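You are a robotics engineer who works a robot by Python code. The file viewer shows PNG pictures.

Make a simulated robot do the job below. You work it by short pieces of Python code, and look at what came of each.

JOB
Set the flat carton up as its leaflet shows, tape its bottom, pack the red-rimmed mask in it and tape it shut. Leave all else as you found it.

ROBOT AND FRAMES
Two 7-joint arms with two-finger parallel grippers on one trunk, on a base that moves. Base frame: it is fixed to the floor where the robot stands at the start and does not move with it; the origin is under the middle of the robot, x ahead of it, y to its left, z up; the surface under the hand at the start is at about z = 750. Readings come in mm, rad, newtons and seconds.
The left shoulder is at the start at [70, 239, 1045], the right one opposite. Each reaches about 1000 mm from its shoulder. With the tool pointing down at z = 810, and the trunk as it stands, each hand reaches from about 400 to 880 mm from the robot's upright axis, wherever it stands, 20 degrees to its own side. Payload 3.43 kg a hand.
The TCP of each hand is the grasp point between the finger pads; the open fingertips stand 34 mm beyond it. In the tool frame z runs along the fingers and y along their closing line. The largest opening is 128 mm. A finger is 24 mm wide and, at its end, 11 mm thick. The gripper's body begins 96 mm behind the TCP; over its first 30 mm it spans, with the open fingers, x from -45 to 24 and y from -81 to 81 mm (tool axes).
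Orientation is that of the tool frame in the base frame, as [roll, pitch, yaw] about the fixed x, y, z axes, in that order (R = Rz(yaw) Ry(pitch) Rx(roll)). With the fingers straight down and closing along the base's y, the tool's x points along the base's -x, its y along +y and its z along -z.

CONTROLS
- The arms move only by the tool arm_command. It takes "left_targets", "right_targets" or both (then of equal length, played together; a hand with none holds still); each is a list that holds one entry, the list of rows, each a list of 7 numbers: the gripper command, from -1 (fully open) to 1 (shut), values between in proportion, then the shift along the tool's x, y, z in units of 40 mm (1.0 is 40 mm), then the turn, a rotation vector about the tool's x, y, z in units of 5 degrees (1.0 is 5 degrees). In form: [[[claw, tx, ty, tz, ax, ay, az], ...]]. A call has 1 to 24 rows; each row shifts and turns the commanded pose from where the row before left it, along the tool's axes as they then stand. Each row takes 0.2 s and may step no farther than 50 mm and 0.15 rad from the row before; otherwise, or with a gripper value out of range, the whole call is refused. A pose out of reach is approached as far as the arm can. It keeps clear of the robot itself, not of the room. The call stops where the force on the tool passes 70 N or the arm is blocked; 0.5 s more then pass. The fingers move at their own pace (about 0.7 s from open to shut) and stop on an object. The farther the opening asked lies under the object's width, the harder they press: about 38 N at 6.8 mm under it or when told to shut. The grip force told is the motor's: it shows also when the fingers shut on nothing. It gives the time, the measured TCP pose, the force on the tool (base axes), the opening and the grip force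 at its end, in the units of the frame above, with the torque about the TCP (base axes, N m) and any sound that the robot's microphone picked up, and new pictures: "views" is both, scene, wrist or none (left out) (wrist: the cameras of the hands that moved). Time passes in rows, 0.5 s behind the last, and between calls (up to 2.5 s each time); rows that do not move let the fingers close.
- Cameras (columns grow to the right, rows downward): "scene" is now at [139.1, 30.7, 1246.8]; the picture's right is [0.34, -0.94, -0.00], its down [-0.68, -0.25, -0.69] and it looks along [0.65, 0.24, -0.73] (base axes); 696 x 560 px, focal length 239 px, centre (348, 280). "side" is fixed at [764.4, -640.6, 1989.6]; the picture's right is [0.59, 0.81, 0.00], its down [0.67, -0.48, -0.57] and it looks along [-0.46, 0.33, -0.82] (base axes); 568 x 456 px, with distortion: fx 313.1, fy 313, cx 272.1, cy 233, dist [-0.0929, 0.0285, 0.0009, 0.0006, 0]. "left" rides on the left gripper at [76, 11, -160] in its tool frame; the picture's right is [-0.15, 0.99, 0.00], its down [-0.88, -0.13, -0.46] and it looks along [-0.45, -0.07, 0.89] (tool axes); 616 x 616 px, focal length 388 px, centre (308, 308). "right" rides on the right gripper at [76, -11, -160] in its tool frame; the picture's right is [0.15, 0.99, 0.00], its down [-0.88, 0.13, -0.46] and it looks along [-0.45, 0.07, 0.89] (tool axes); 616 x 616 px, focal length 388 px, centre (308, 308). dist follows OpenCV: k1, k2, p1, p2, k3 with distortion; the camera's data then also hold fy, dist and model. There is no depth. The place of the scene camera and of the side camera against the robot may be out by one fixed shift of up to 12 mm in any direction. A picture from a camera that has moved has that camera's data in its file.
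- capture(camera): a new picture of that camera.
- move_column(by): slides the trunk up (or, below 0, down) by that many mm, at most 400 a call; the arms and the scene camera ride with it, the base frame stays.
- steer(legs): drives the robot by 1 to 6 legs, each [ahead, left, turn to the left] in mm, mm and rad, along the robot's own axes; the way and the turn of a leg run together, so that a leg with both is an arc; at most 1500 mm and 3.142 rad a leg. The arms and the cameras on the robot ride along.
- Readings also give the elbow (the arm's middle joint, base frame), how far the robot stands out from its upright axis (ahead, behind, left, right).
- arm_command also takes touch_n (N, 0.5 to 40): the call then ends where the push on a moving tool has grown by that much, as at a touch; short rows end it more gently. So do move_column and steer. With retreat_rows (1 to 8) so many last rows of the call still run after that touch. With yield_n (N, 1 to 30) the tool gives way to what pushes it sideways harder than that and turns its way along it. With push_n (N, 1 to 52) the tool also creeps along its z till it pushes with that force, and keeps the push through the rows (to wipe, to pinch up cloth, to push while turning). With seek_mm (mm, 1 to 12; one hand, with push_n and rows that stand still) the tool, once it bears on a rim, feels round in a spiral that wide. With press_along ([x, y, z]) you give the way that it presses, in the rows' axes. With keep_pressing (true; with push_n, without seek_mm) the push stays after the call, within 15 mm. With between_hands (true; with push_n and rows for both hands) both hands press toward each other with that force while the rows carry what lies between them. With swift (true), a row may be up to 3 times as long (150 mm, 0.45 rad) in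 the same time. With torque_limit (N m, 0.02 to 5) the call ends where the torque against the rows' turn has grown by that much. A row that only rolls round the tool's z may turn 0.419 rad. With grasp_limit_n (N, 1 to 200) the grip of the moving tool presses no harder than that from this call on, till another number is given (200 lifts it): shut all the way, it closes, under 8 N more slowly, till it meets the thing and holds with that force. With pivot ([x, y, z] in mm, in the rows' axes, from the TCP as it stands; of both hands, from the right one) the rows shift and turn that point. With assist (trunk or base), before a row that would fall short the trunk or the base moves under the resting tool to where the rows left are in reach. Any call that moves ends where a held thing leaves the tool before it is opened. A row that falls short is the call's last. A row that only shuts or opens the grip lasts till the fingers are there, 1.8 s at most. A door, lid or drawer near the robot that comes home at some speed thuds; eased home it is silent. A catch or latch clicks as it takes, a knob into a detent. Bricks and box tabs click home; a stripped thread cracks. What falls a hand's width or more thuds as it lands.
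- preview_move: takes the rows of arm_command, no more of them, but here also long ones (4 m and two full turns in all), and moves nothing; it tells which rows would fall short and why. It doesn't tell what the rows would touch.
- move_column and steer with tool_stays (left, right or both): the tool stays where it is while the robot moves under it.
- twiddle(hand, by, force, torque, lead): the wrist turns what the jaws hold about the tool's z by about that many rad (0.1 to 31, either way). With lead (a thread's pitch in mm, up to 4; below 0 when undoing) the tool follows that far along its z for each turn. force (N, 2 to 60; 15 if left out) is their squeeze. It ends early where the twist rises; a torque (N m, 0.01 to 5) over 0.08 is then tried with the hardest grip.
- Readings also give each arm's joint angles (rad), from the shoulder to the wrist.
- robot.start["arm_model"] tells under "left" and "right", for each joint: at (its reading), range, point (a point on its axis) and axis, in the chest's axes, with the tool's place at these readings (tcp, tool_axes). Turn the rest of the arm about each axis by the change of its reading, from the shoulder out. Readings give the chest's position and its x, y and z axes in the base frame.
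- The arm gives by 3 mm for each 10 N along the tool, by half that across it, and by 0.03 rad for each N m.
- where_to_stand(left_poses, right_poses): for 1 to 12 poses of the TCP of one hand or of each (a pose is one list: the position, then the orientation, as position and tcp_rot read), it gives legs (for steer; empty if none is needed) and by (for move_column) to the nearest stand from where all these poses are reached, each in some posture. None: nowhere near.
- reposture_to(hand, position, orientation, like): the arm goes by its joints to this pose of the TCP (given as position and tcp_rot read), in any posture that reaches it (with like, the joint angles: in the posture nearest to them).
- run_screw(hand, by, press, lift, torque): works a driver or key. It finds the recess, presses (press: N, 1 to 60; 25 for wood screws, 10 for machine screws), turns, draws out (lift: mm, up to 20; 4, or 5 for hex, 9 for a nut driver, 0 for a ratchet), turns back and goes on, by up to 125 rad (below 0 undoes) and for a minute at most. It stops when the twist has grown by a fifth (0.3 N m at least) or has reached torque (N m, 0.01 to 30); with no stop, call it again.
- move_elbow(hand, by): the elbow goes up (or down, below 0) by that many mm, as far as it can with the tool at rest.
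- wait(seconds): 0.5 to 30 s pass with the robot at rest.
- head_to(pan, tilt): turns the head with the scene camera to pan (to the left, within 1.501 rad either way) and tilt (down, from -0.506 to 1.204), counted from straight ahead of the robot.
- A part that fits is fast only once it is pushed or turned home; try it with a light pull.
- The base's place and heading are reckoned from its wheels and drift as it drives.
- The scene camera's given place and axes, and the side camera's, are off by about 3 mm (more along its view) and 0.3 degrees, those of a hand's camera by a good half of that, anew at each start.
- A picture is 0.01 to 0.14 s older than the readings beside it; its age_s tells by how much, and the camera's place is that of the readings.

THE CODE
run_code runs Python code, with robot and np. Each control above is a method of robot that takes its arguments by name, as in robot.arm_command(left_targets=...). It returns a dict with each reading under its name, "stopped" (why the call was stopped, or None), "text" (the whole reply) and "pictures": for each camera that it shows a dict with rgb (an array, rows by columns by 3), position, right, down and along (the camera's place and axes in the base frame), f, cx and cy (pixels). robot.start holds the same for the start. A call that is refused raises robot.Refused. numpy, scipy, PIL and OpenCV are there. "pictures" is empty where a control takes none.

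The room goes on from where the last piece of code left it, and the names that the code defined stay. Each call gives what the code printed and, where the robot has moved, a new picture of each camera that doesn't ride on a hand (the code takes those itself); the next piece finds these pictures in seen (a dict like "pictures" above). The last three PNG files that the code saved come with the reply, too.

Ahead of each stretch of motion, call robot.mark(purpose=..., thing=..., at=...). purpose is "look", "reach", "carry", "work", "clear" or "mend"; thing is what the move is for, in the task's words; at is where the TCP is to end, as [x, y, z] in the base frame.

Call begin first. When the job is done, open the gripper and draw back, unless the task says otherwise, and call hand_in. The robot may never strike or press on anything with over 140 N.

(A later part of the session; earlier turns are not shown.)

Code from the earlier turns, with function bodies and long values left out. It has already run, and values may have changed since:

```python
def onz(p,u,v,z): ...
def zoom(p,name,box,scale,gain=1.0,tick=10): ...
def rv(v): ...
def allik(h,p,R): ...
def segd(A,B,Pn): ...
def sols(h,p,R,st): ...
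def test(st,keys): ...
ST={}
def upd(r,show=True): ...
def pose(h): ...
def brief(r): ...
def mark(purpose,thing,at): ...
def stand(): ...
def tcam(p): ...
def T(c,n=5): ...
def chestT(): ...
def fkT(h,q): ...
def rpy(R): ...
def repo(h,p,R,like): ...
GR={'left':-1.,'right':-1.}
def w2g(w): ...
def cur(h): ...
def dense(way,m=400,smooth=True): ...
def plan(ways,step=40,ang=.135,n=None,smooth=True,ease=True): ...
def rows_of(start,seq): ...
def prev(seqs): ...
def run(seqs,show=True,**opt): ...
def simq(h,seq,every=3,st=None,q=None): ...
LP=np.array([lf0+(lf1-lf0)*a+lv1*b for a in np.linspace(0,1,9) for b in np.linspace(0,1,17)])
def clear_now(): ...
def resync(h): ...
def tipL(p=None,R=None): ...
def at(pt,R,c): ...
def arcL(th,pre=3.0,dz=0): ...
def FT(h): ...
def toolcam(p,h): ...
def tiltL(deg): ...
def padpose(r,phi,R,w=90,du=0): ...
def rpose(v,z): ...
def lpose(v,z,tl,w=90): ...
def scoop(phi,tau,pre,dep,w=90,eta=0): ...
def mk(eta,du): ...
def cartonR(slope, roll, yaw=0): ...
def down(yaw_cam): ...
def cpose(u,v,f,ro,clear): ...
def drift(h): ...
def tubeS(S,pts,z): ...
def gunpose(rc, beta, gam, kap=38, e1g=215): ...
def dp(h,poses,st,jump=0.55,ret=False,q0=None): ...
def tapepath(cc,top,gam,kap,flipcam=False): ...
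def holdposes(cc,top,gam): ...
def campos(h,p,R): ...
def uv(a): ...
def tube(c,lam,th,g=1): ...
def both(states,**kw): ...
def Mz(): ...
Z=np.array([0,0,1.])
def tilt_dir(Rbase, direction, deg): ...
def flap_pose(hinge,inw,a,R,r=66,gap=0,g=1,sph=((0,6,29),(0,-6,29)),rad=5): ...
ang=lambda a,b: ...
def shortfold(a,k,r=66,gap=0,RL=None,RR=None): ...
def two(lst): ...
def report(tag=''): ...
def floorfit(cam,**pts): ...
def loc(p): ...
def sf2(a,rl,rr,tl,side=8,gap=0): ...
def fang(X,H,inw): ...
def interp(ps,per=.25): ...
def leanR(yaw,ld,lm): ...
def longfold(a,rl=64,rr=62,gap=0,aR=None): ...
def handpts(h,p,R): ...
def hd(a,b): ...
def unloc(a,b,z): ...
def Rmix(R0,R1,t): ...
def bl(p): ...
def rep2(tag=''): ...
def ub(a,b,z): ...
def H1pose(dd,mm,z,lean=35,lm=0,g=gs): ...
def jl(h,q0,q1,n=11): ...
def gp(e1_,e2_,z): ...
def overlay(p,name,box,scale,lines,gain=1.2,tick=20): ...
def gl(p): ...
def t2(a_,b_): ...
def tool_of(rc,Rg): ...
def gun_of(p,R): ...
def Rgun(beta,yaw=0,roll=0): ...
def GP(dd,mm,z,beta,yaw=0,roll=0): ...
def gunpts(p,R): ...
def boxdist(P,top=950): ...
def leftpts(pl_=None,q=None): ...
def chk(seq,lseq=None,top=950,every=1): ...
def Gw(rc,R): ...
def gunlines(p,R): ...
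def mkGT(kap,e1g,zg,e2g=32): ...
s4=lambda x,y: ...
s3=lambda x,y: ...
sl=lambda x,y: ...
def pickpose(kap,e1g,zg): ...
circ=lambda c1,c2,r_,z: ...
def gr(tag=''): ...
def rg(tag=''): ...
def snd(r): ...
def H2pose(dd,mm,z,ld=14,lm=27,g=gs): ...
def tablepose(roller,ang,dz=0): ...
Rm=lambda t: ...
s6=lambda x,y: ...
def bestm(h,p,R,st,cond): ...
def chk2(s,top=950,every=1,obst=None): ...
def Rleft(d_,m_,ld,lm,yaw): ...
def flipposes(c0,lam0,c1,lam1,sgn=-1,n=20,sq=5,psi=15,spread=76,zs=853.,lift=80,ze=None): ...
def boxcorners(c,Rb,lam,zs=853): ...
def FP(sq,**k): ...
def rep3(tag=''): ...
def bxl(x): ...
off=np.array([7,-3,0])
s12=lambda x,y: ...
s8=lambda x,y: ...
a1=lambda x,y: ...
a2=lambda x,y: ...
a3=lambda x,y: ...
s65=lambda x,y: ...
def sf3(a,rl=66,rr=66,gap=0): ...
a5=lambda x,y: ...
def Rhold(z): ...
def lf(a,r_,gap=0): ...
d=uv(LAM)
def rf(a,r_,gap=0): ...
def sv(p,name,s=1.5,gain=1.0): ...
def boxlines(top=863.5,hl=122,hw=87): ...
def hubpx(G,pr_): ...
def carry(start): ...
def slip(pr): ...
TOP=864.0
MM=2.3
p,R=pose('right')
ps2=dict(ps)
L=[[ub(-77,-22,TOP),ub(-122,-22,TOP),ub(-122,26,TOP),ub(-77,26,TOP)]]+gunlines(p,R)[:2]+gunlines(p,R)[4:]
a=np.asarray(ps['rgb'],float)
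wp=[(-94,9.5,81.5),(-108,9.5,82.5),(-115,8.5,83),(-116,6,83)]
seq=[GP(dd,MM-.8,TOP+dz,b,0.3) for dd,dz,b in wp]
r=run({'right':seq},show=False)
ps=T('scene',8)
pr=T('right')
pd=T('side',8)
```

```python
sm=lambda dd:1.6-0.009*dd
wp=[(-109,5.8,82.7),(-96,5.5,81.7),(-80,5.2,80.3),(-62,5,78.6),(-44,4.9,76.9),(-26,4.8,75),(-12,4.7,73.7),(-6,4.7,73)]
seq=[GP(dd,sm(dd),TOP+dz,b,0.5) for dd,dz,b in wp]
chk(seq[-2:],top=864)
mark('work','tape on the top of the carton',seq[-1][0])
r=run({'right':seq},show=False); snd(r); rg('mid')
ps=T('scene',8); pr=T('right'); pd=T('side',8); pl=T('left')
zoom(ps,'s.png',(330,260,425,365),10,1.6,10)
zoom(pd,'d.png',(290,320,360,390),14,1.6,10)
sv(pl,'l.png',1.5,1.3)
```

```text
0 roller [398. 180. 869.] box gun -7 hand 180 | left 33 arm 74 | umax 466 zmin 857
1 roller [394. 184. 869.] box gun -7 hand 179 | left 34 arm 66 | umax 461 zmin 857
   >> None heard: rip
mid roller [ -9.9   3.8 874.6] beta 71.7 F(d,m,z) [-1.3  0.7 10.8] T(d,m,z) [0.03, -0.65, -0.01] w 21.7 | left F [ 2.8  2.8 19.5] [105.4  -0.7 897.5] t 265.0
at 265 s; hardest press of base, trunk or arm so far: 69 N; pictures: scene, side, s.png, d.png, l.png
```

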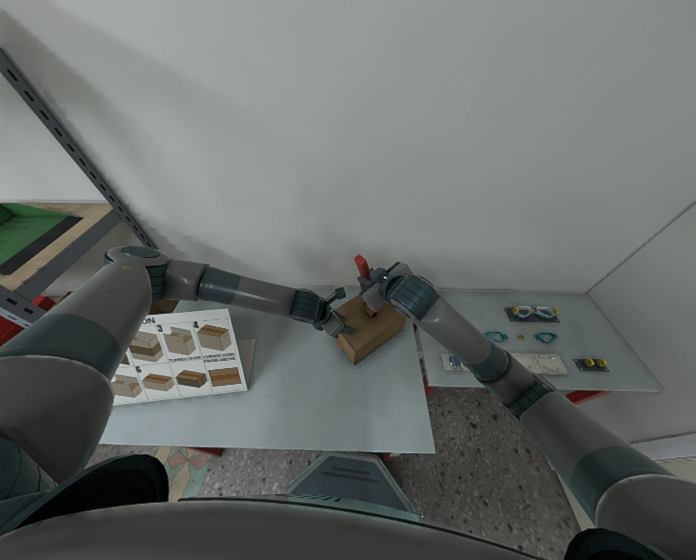

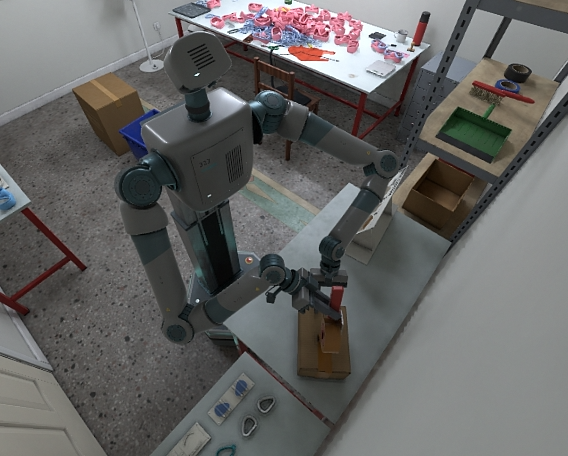

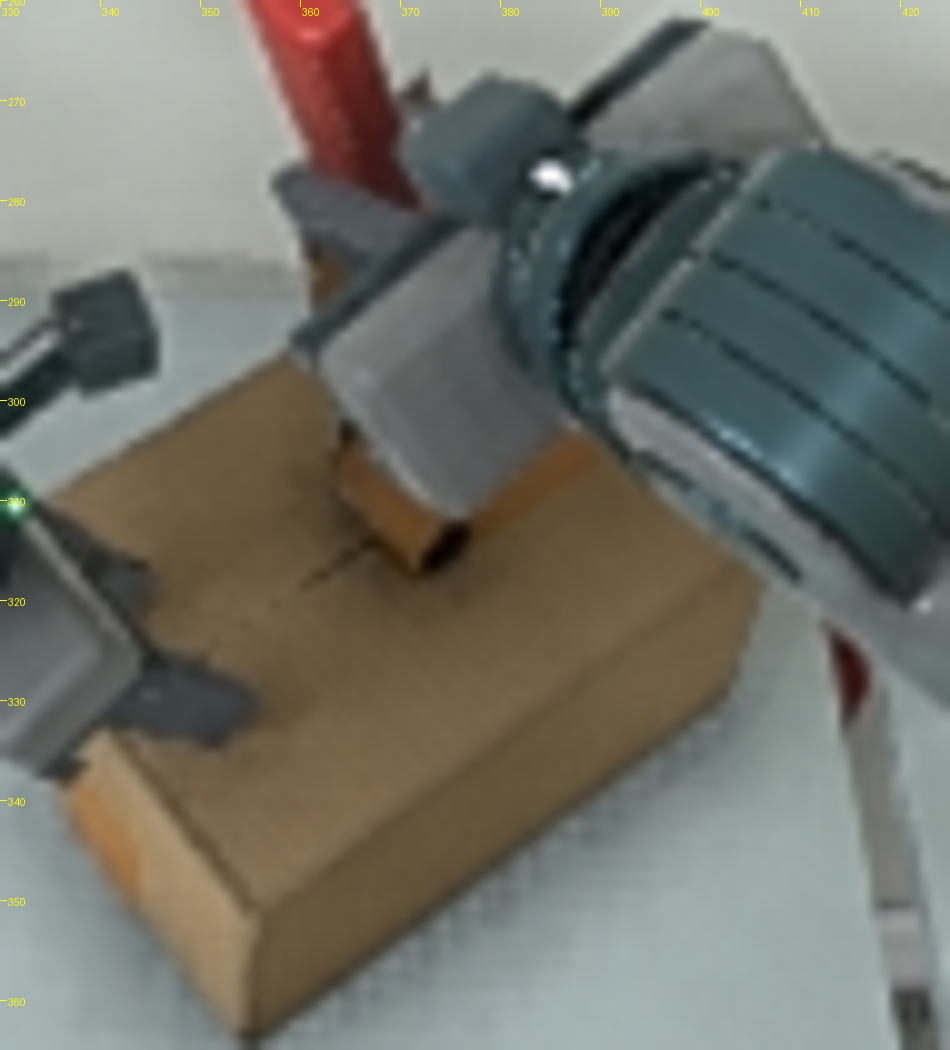

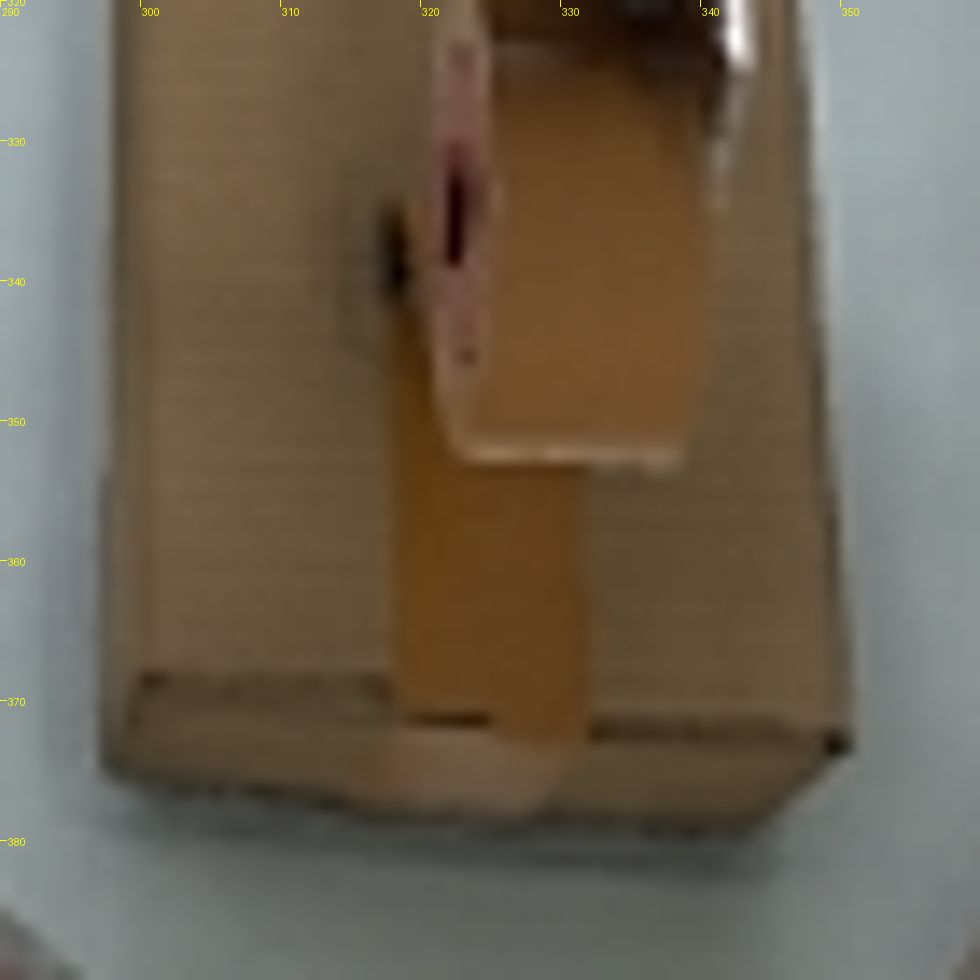

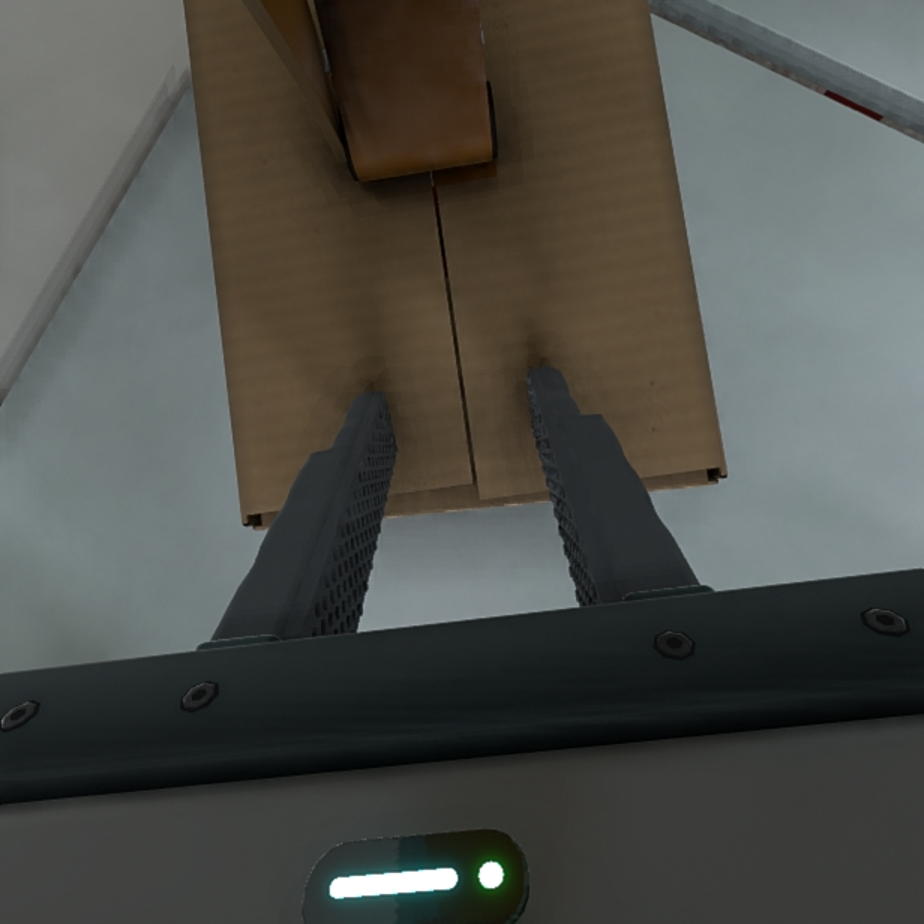

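```python
TOP=863.0
pL,RL=cur('left')
H2=H2pose(45,73,TOP-8,16,33)
wl=[(pL+Z*24+d*4,RL,GR['left']),H2pose(90,62,TOP+27,26,17,g=0.7),H2pose(55,74,TOP+20,18,31),H2]
sl=plan({'left':wl},step=26,ang=.12)
pR,RR=pose('right'); A_=np.r_[gunpts(pR,RR),handpts('right',pR,RR)]
for i,(p,R,g) in enumerate(sl['left']):
    Lp=handpts('left',p,R)
    print(i,bl(p),'g %.2f'%g,'box %.0f umax %.0f leaf %.0f gun %.0f'%(boxdist(Lp,TOP),Lp[:,0].max(),np.linalg.norm(Lp[:,None]-LP[None],axis=-1).min(),np.linalg.norm(Lp[:,None]-A_[None],axis=-1).min()))
prev(sl); qL=simq('left',sl['left'],every=2)
# the rest of the run
wp=[(5,4.7,71),(22,4.2,67),(40,3.8,63),(58,3.3,58.5),(76,2.8,54),(94,2.4,50),(108,2.5,47),(116,4,45.5),(125,6,43.5),(128,4.5,43),(130,1,42.5),(130,-4,42),(128,-10,41.5),(126,-17,41),(124.5,-28,41),(124.5,-40,41),(124.5,-46,41),(125,-34,54)]
seq=[GP(dd,sm(dd),TOP+dz,b,0.5 if dd<110 else -1.5) for dd,dz,b in wp]
chk(seq,[H2]*len(seq),top=TOP)
prev({'right':seq}); simq('right',seq,every=3)
```

```text
0 [106.6  -0.  902. ] g 0.25 box 7 umax 372 leaf 201 gun 35
1 [110.1   6.5 918.4] g 0.33 box 23 umax 381 leaf 194 gun 44
2 [106.9  29.5 923.8] g 0.48 box 27 umax 409 leaf 188 gun 37
3 [100.   52.7 926. ] g 0.60 box 28 umax 439 leaf 190 gun 56
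4 [ 88.7  70.4 926.3] g 0.74 box 28 umax 468 leaf 204 gun 57
5 [ 72.5  80.1 924.2] g 0.83 box 26 umax 508 leaf 223 gun 39
6 [ 55.8  85.4 919.2] g 0.93 box 21 umax 544 leaf 245 gun 37
7 [ 44.8  86.6 900.8] g 0.95 box 3 umax 562 leaf 258 gun 41
8 [ 41.3  86.2 889.2] g 0.95 box -7 umax 567 leaf 261 gun 38
rows 9 | every row is in reach
   0 [325. 273. 902.] [1.21, 0.63, -1.92, 1.93, -2.5, 0.79, 0.88] m0.36 E [ 220.  672. 1248.] W [ 253.  366. 1106.] cl152 
   2 [348. 291. 924.] [1.25, 0.68, -1.85, 1.84, -2.08, 0.7, 0.56] m0.68 E [ 216.  692. 1268.] W [ 307.  397. 1131.] cl154 
   4 [391. 301. 926.] [1.27, 0.65, -1.8, 1.57, -1.49, 0.72, 0.04] m0.76 E [ 224.  679. 1271.] W [ 390.  420. 1131.] cl152 
   6 [423. 284. 919.] [1.26, 0.49, -1.78, 1.18, -1.06, 0.96, -0.32] m0.78 E [ 249.  615. 1259.] W [ 472.  406. 1116.] cl165 
   8 [433. 273. 889.] [1.21, 0.37, -1.78, 0.94, -0.96, 1.07, -0.46] m0.77 E [ 253.  568. 1235.] W [ 499.  393. 1082.] cl158 
0 roller [388. 193. 868.] box gun -7 hand 178 | left 34 arm 49 | umax 452 zmin 856
1 roller [377. 206. 867.] box gun -8 hand 174 | left 33 arm 20 | umax 436 zmin 855
2 roller [366. 221. 867.] box gun -8 hand 170 | left 31 arm 2 | umax 420 zmin 855
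3 roller [355. 235. 866.] box gun -9 hand 164 | left 31 arm -11 | umax 403 zmin 854
4 roller [344. 249. 866.] box gun -9 hand 162 | left 36 arm -41 | umax 386 zmin 854
5 roller [333. 263. 865.] box gun -9 hand 165 | left 36 arm -51 | umax 370 zmin 854
6 roller [324. 274. 866.] box gun -9 hand 171 | left 42 arm -30 | umax 358 zmin 854
7 roller [319. 281. 867.] box gun -8 hand 176 | left 40 arm -21 | umax 351 zmin 855
8 roller [314. 288. 869.] box gun -2 hand 183 | left 40 arm -8 | umax 343 zmin 857
9 roller [312. 290. 868.] box gun -4 hand 184 | left 40 arm -3 | umax 340 zmin 856
10 roller [311. 292. 864.] box gun -2 hand 183 | left 41 arm 3 | umax 339 zmin 852
11 roller [311. 292. 859.] box gun -5 hand 179 | left 43 arm 10 | umax 338 zmin 847
12 roller [312. 290. 853.] box gun -7 hand 174 | left 43 arm 16 | umax 339 zmin 841
13 roller [313. 288. 846.] box gun -9 hand 168 | left 44 arm 17 | umax 340 zmin 834
14 roller [314. 287. 835.] box gun -11 hand 159 | left 47 arm 14 | umax 341 zmin 823
15 roller [314. 287. 823.] box gun -11 hand 152 | left 52 arm 14 | umax 341 zmin 811
16 roller [314. 287. 817.] box gun -11 hand 148 | left 55 arm 15 | umax 341 zmin 805
17 roller [314. 288. 829.] box gun -11 hand 150 | left 41 arm -23 | umax 355 zmin 817
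rows 18 | right hand would fall short: row 4, 5, 6, 7, 8, 9, 10, 11, 12, 13, 14, 15, 16, 17, 18 (row 4: the arm would meet the other arm; short by 4.0 mm and 0.017 rad; the last pose is in reach with the trunk moved by 50.0 mm; with assist the robot looks for a place from which the rows are in reach)
   0 [ 358.  213. 1073.] [0.58, 0.31, -0.92, 2.15, 0.18, -1.43, 0.21] m0.37 E [  51. -121. 1050.] W [ 185.  141. 1216.] cl225 
   3 [ 298.  290. 1059.] [0.59, 0.17, -1.22, 2.16, -0.19, -1.6, 0.27] m0.35 E [  57.  -57. 1037.] W [ 107.  241. 1188.] cl212 
   6 [ 245.  358. 1039.] [0.58, 0.01, -1.49, 2.05, -0.46, -1.74, 0.29] m0.26 E [  56.   12. 1031.] W [  39.  328. 1150.] cl206 
   9 [ 229.  386. 1032.] [0.58, -0.08, -1.57, 1.96, -0.54, -1.82, 0.31] m0.19 E [  54.   50. 1033.] W [  17.  370. 1136.] cl208 
   12 [ 226.  390. 1014.] [0.57, -0.08, -1.6, 1.91, -0.57, -1.79, 0.33] m0.22 E [  48.   50. 1028.] W [  13.  375. 1115.] cl203 
   15 [228. 388. 983.] [0.54, -0.06, -1.62, 1.85, -0.59, -1.73, 0.38] m0.27 E [  39.   43. 1022.] W [  14.  374. 1083.] cl197 
   17 [ 250.  356. 1015.] [0.57, 0.03, -1.47, 2.02, -0.39, -1.69, 0.41] m0.32 E [  52.    2. 1028.] W [  52.  322. 1138.] cl203
at 265 s; hardest press of base, trunk or arm so far: 69 N; pictures: scene, side
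```

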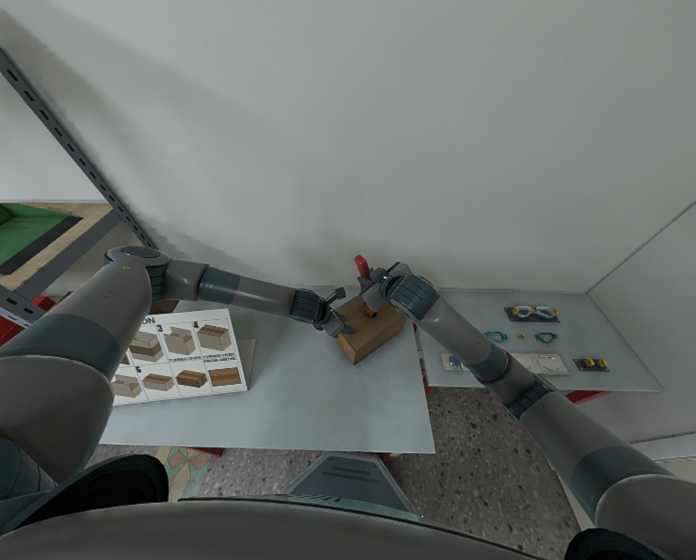

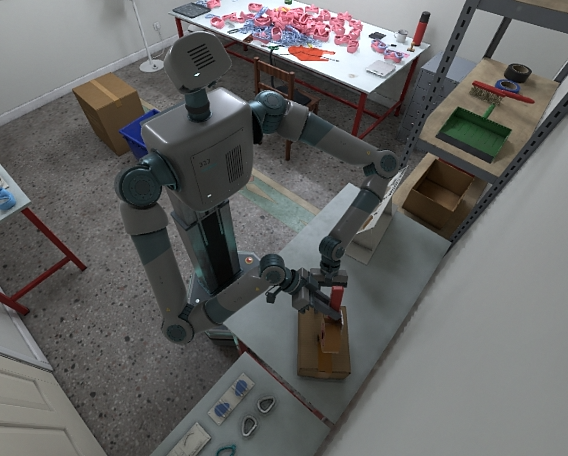

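```python
sl=plan({'left':wl},n=12)
mark('work','carton',H2[0])
r=run(sl,show=False); snd(r); rg('H2'); clear_now(); print(np.round(ST['left_joint angles'],2))
chk(seq,top=TOP,every=2); prev({'right':seq})
ps=T('scene',5); pl=T('left'); zoom(ps,'s.png',(320,255,425,365),9,1.6,10); sv(pl,'l.png',1.5,1.3)
```

```text
H2 roller [ -7.4   3.2 873.9] beta 71.9 F(d,m,z) [ 0.1  0.2 12.8] T(d,m,z) [-0.02, -0.45, 0.0] w 21.7 | left F [ 9.4  1.6 19.4] [ 44.3  85.8 896.7] t 268.1
leaflet clearance left 181.0 161.0
[ 1.2  0.4 -1.8  1.  -1.   1.1 -0.4]
0 roller [388. 193. 868.] box gun -7 hand 178 | left 33 arm 138 | umax 452 zmin 856
2 roller [366. 221. 867.] box gun -8 hand 170 | left 27 arm 121 | umax 420 zmin 855
4 roller [344. 249. 866.] box gun -9 hand 162 | left 36 arm 110 | umax 386 zmin 854
6 roller [324. 274. 866.] box gun -9 hand 171 | left 41 arm 111 | umax 358 zmin 854
8 roller [314. 288. 869.] box gun -2 hand 183 | left 40 arm 111 | umax 343 zmin 857
10 roller [311. 292. 864.] box gun -2 hand 183 | left 41 arm 116 | umax 339 zmin 852
12 roller [312. 290. 853.] box gun -7 hand 174 | left 43 arm 125 | umax 339 zmin 841
14 roller [314. 287. 835.] box gun -11 hand 159 | left 49 arm 138 | umax 341 zmin 823
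16 roller [314. 287. 817.] box gun -11 hand 148 | left 59 arm 151 | umax 341 zmin 805
17 roller [314. 288. 829.] box gun -11 hand 150 | left 41 arm 115 | umax 355 zmin 817
rows 18 | every row is in reach
at 268 s; hardest press of base, trunk or arm so far: 69 N; pictures: scene, side, s.png, l.png
```

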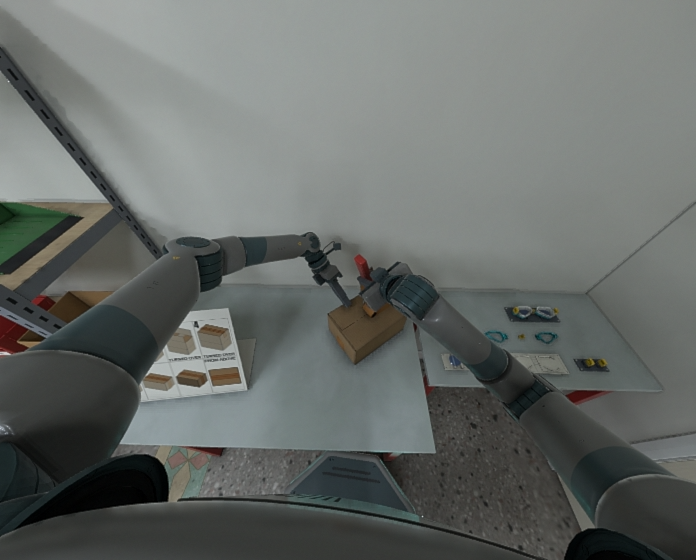

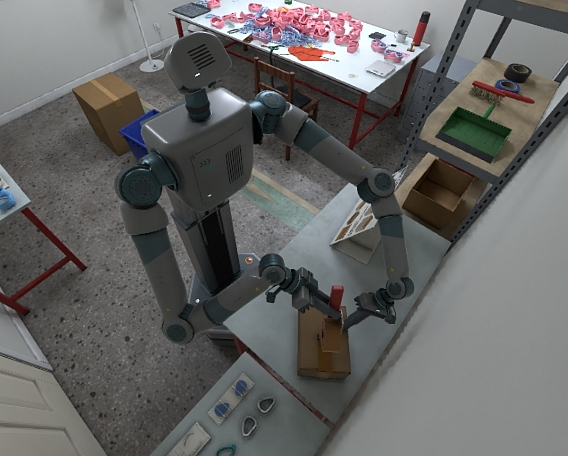

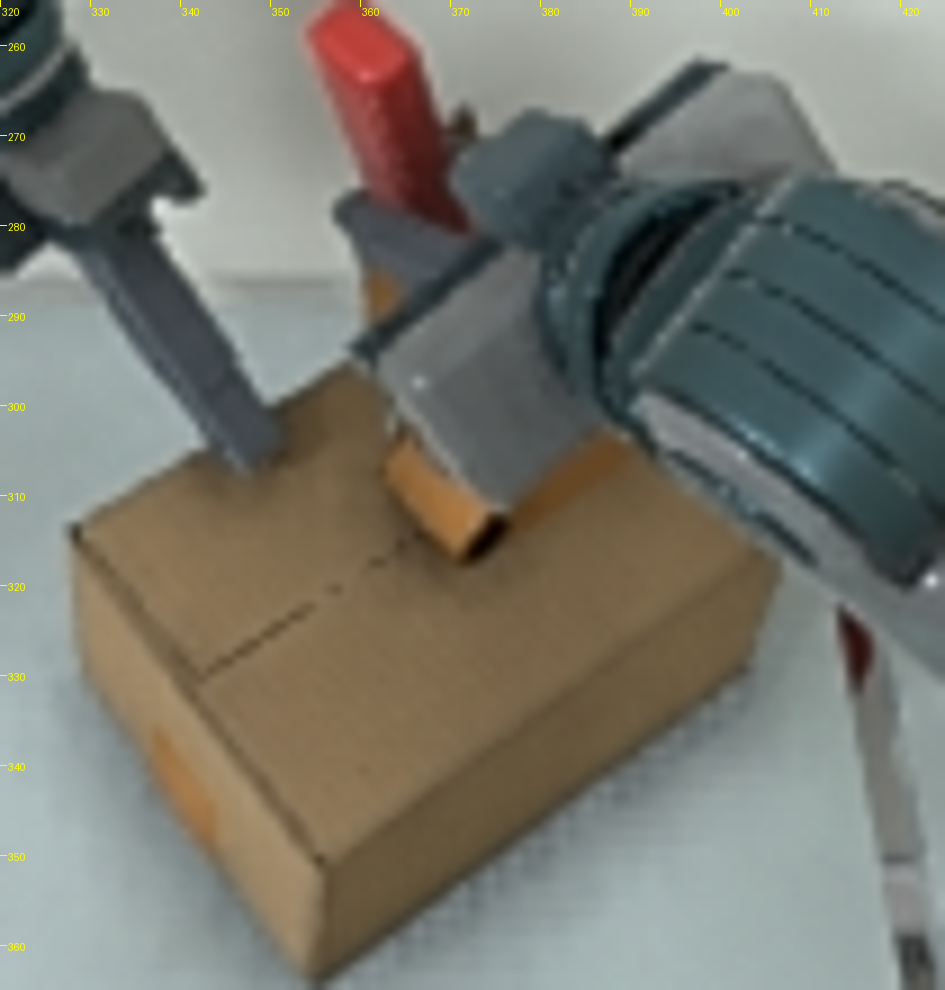

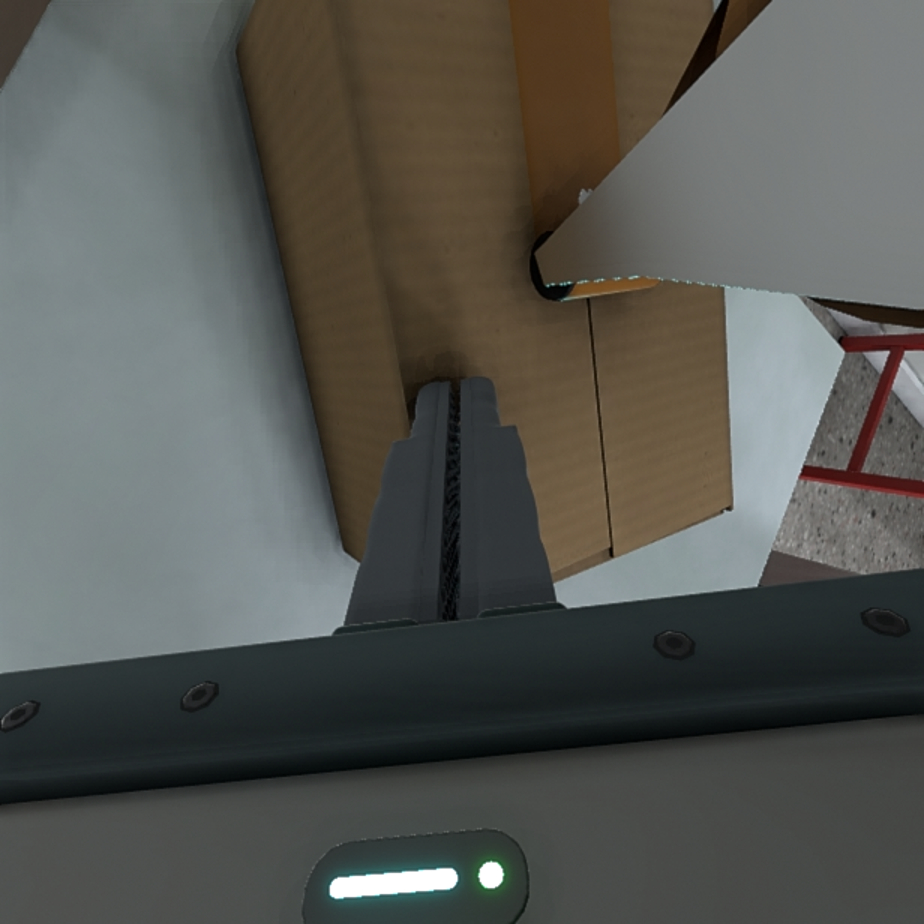

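```python
print([bl(onz(pl,u/1.5,v/1.5,863)).tolist() for (u,v) in [(612,556),(733,508),(590,300)]])
wp=[(5,6,71),(22,5.7,67),(40,5.4,63),(58,5.1,58.5),(76,4.8,54),(94,4.5,50),(107,4.5,47),(115,5,45.5)]
seq=[GP(dd,sm(dd)-1,TOP+dz,b,0.5 if dd<100 else -.5) for dd,dz,b in wp]
mark('work','tape on the top of the carton',GP(124.5,0,TOP-45,41)[0])
r=run({'right':seq},show=False); snd(r); rg('far edge')
ps=T('scene',5); pl=T('left'); pd=T('side'); sv(pl,'l.png',1.5,1.3); zoom(pd,'d.png',(280,270,380,390),8,1.5,10); pr=T('right'); slip(pr)
```

```text
[[122.2, -3.4, 863.0], [124.6, -92.6, 863.0], [7.4, -3.0, 863.0]]
   >> None heard: rip, rip
far edge roller [113.    1.5 874.4] beta 44.0 F(d,m,z) [-0.3 -0.2  7. ] T(d,m,z) [-0.02, -0.85, -0.05] w 21.7 | left F [10.1  1.9 19.6] [ 43.9  85.7 896.7] t 270.3
at 270 s; hardest press of base, trunk or arm so far: 69 N; pictures: scene, side, l.png, d.png, slip.png
```

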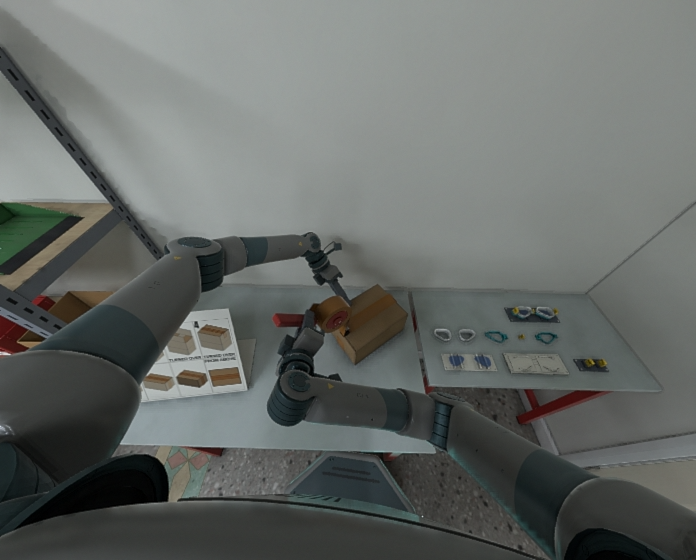

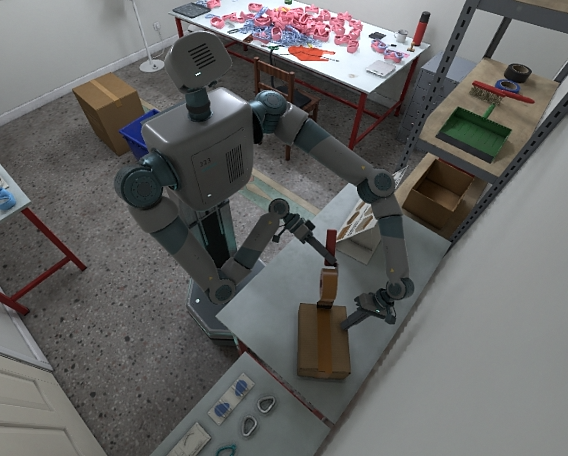

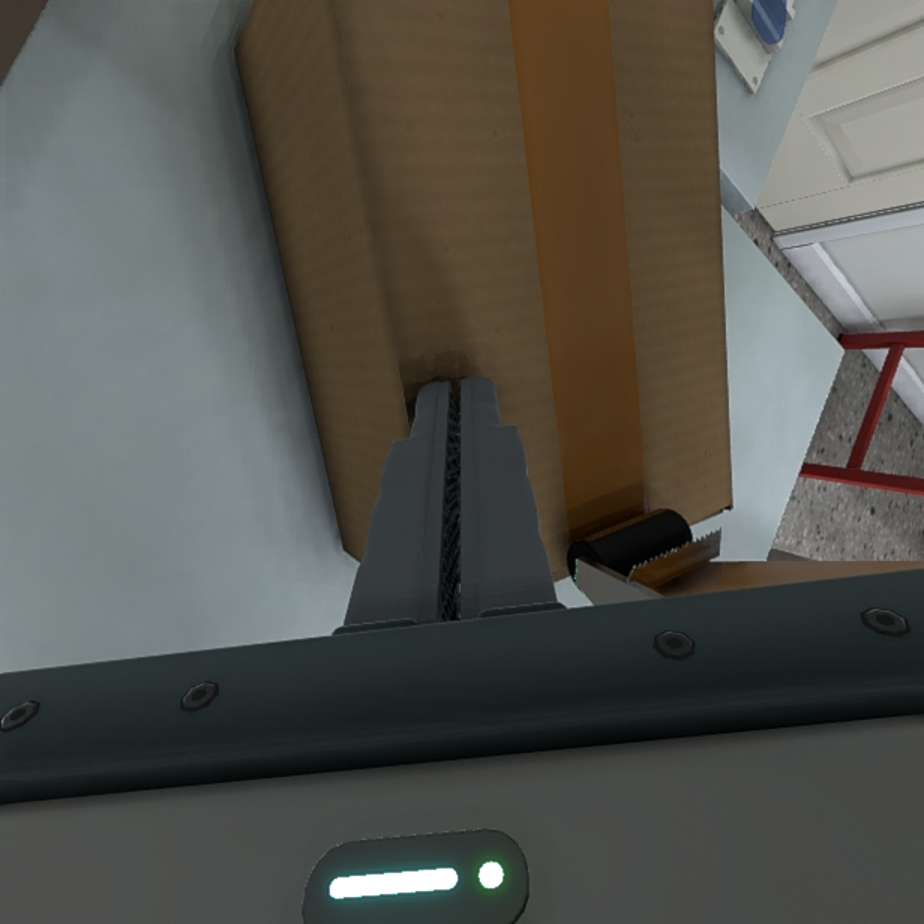

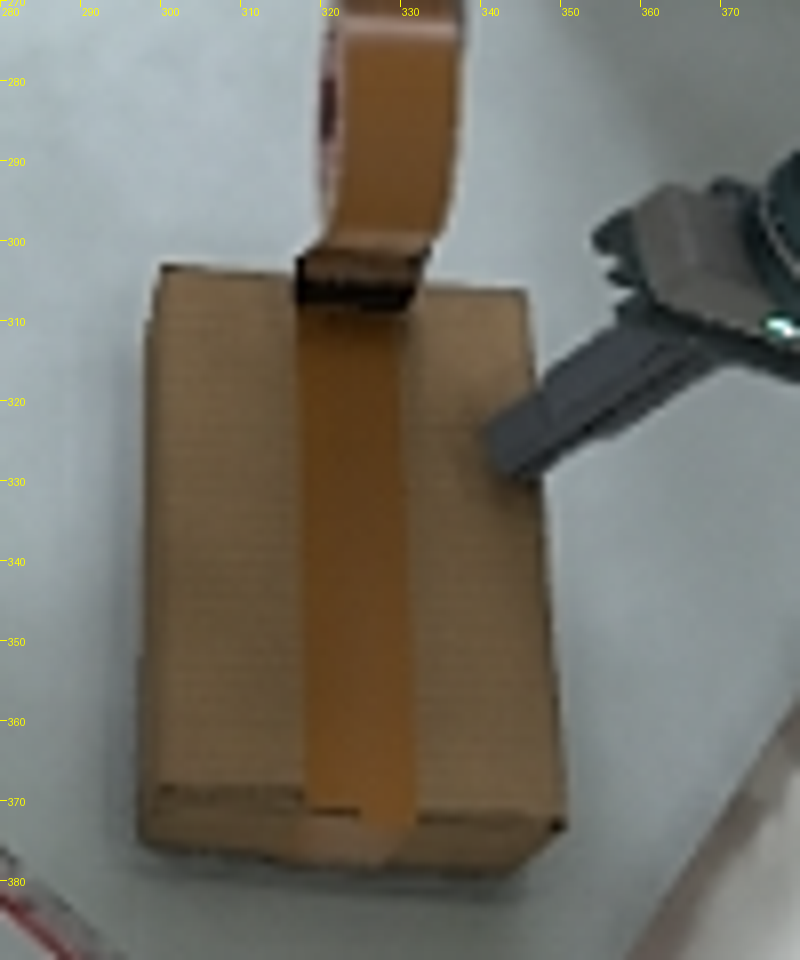

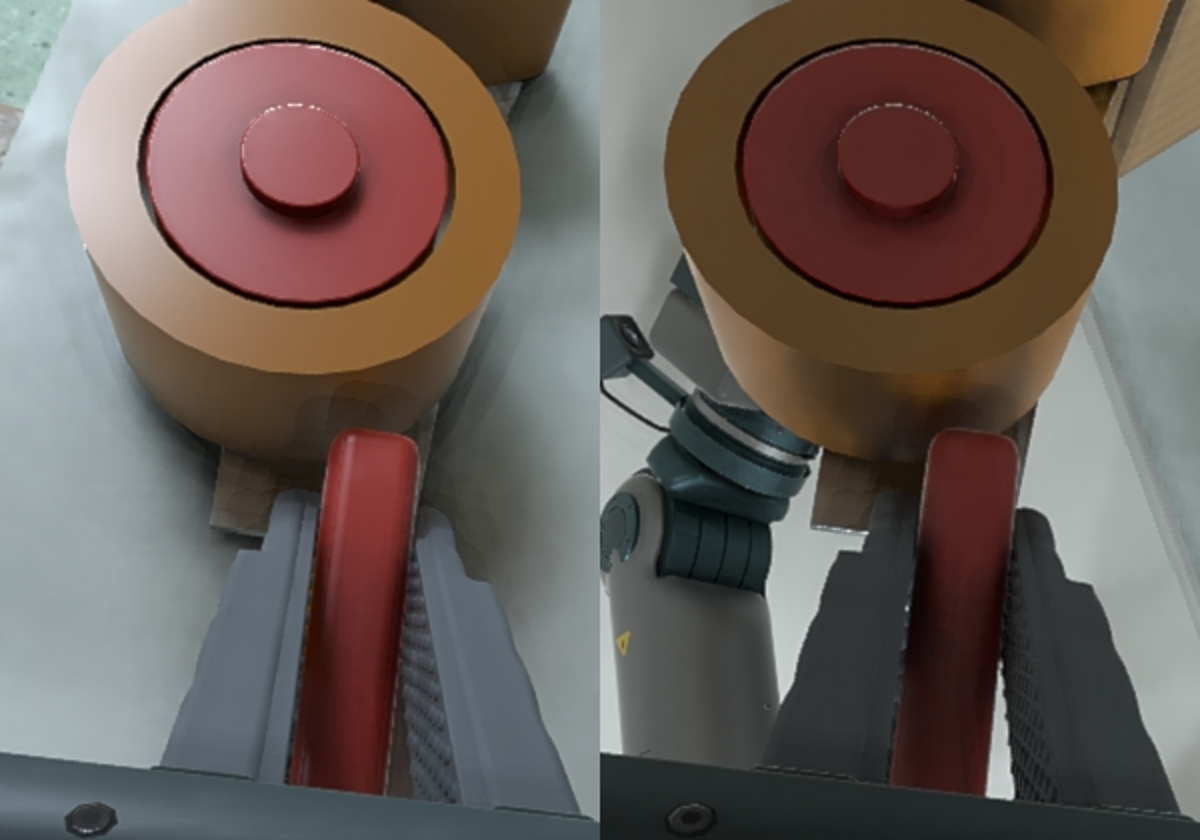

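```python
wp=[(120,868.8,44.5),(124,869.2,43.5),(128,866.8,43),(130,863,42.5),(129.5,858,42),(128,852,41.5),(126.5,845,41),(126,836,41),(126,827,41),(126,820,41),(126,817,41)]
seq=[GP(dd,-0.5,z,b,-1.2) for dd,z,b in wp]
r=run({'right':seq},show=False); snd(r); rg('down wall')
ps=T('scene',5); pl=T('left'); pd=T('side'); sv(pl,'l.png',1.5,1.3); zoom(ps,'s.png',(300,275,415,375),9,1.5,10); pr=T('right'); sv(pr,'r.png',1.5,1.2)
```

```text
down wall roller [132.6   1.2 816.7] beta 41.7 F(d,m,z) [1.7 0.4 0.8] T(d,m,z) [-0.04, 0.35, -0.01] w 21.7 | left F [ 4.5  1.2 17.3] [ 43.2  85.9 897.6] t 272.9
at 273 s; hardest press of base, trunk or arm so far: 69 N; pictures: scene, side, l.png, s.png, r.png
```

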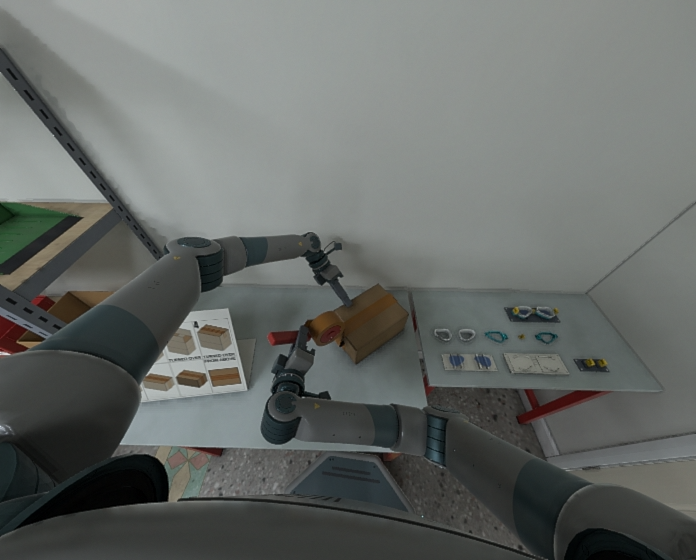

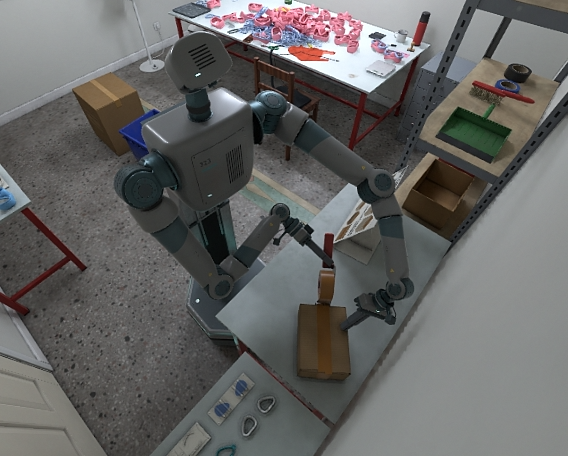

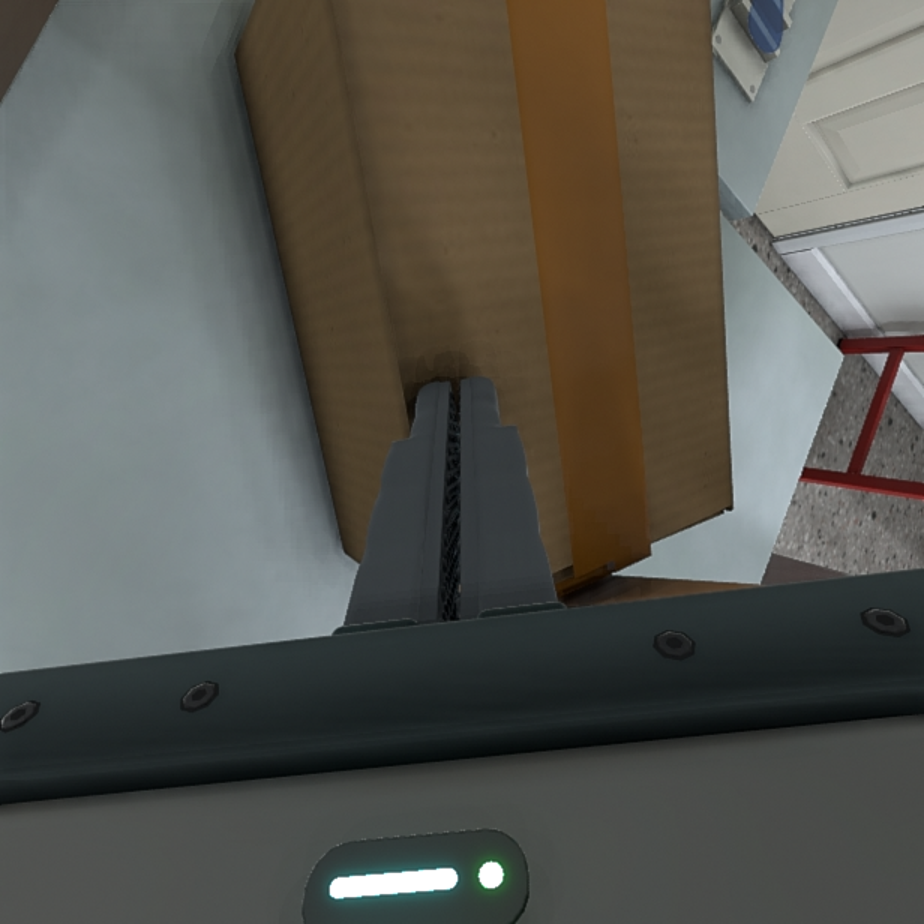

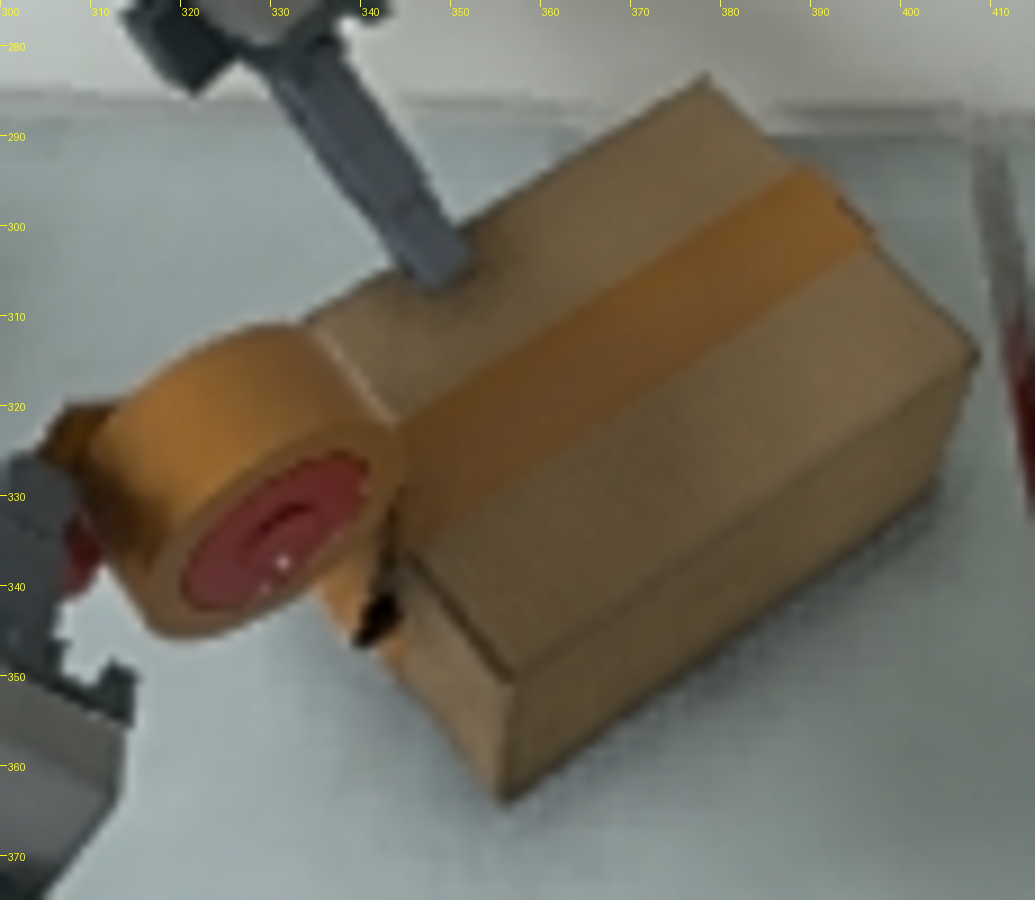

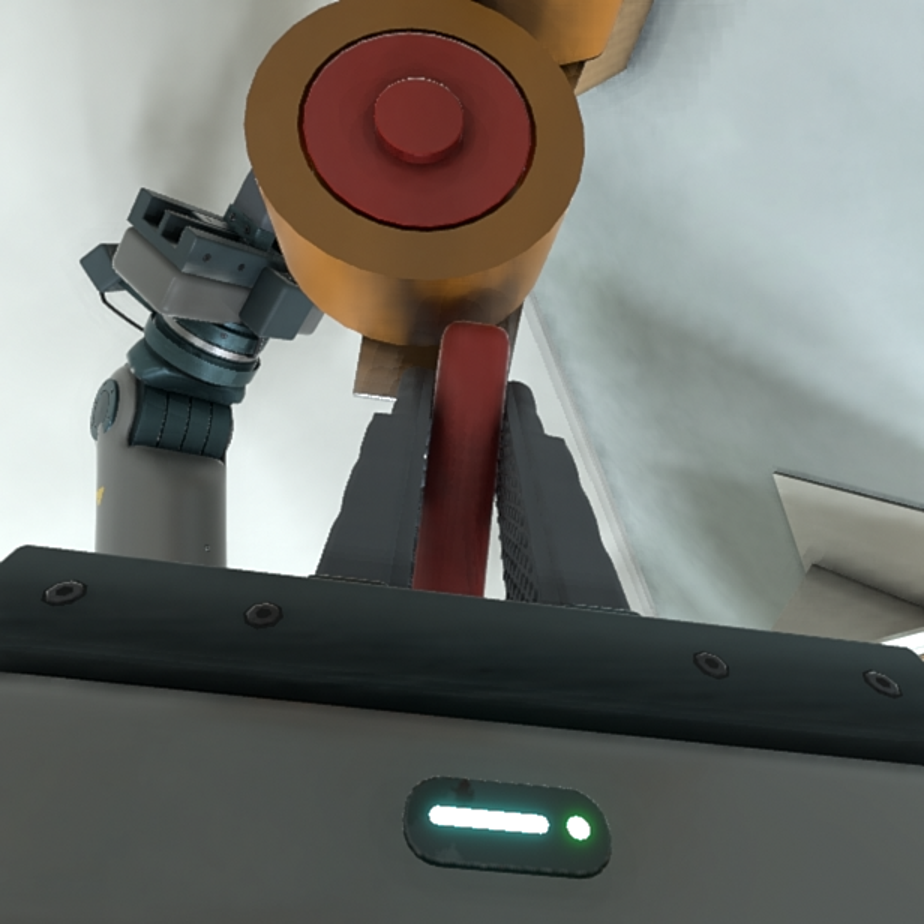

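```python
ps=T('scene',12)
p,R=pose('right')
ps2=dict(ps); ps2['position']=np.array(ps['position'])+np.array(off)
zoom(ps,'s2.png',(328,322,363,357),28,1.8,5)
overlay(ps2,'s.png',(328,322,363,357),28,[[ub(121,-23,863),ub(121,-23,816),ub(121,25,816)]]+gunlines(p,R)[:2]+gunlines(p,R)[4:]+boxlines(863),1.8,5)
zoom(pl,'l.png',(340,340,460,420),10,1.8,10)
a=np.asarray(ps['rgb'],float)
for v in range(333,353): print(v,' '.join('%4.2f'%(a[v,u,0]/max(a[v,u,2],1)) for u in range(340,351)))
```

```text
333 2.26 2.22 2.71 3.48 2.78 2.48 2.60 2.66 2.51 2.16 2.03
334 2.22 2.38 2.62 3.05 2.64 2.44 2.57 2.49 2.12 1.91 1.86
335 2.27 2.17 2.34 3.10 2.49 2.26 2.26 2.15 1.94 1.81 1.80
336 2.20 2.02 2.83 3.13 2.18 2.41 1.99 1.78 1.72 1.74 1.75
337 2.14 1.96 2.70 3.91 1.97 1.97 2.28 1.67 1.61 1.71 1.75
338 2.11 1.92 2.15 1.94 1.63 1.64 1.99 1.94 1.62 1.67 1.73
339 2.05 2.23 1.97 1.66 1.65 1.60 1.65 1.87 1.80 1.67 1.71
340 2.05 2.41 1.82 1.76 1.59 1.58 1.56 1.66 1.92 1.79 1.68
341 1.89 2.15 11.33 3.98 1.54 1.54 1.54 1.54 1.64 1.97 1.81
342 2.61 15.92 1.92 9.83 1.62 1.55 1.55 1.54 1.52 1.87 2.06
343 4.34 4.92 8.17 11.58 2.25 1.53 1.58 1.52 1.48 1.57 1.99
344 3.11 11.75 8.74 3.92 1.86 1.58 1.61 1.55 1.51 1.48 1.63
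345 14.75 11.33 2.82 2.22 1.93 1.70 1.63 1.59 1.55 1.51 1.48
346 1.38 1.46 1.64 1.85 1.98 1.82 1.66 1.60 1.55 1.52 1.48
347 1.00 1.11 1.43 1.91 2.08 1.76 1.58 1.56 1.55 1.56 1.52
348 0.95 1.03 1.26 1.70 1.93 1.69 1.56 1.55 1.57 1.57 1.54
349 0.93 0.97 1.08 1.32 1.62 1.57 1.53 1.54 1.54 1.56 1.57
350 0.92 0.93 0.98 1.09 1.31 1.42 1.45 1.49 1.52 1.55 1.56
351 0.92 0.92 0.94 0.98 1.08 1.21 1.34 1.45 1.54 1.55 1.58
352 0.93 0.92 0.92 0.94 0.97 1.04 1.19 1.37 1.49 1.53 1.55
at 273 s; hardest press of base, trunk or arm so far: 69 N; pictures: s2.png, s.png, l.png
```

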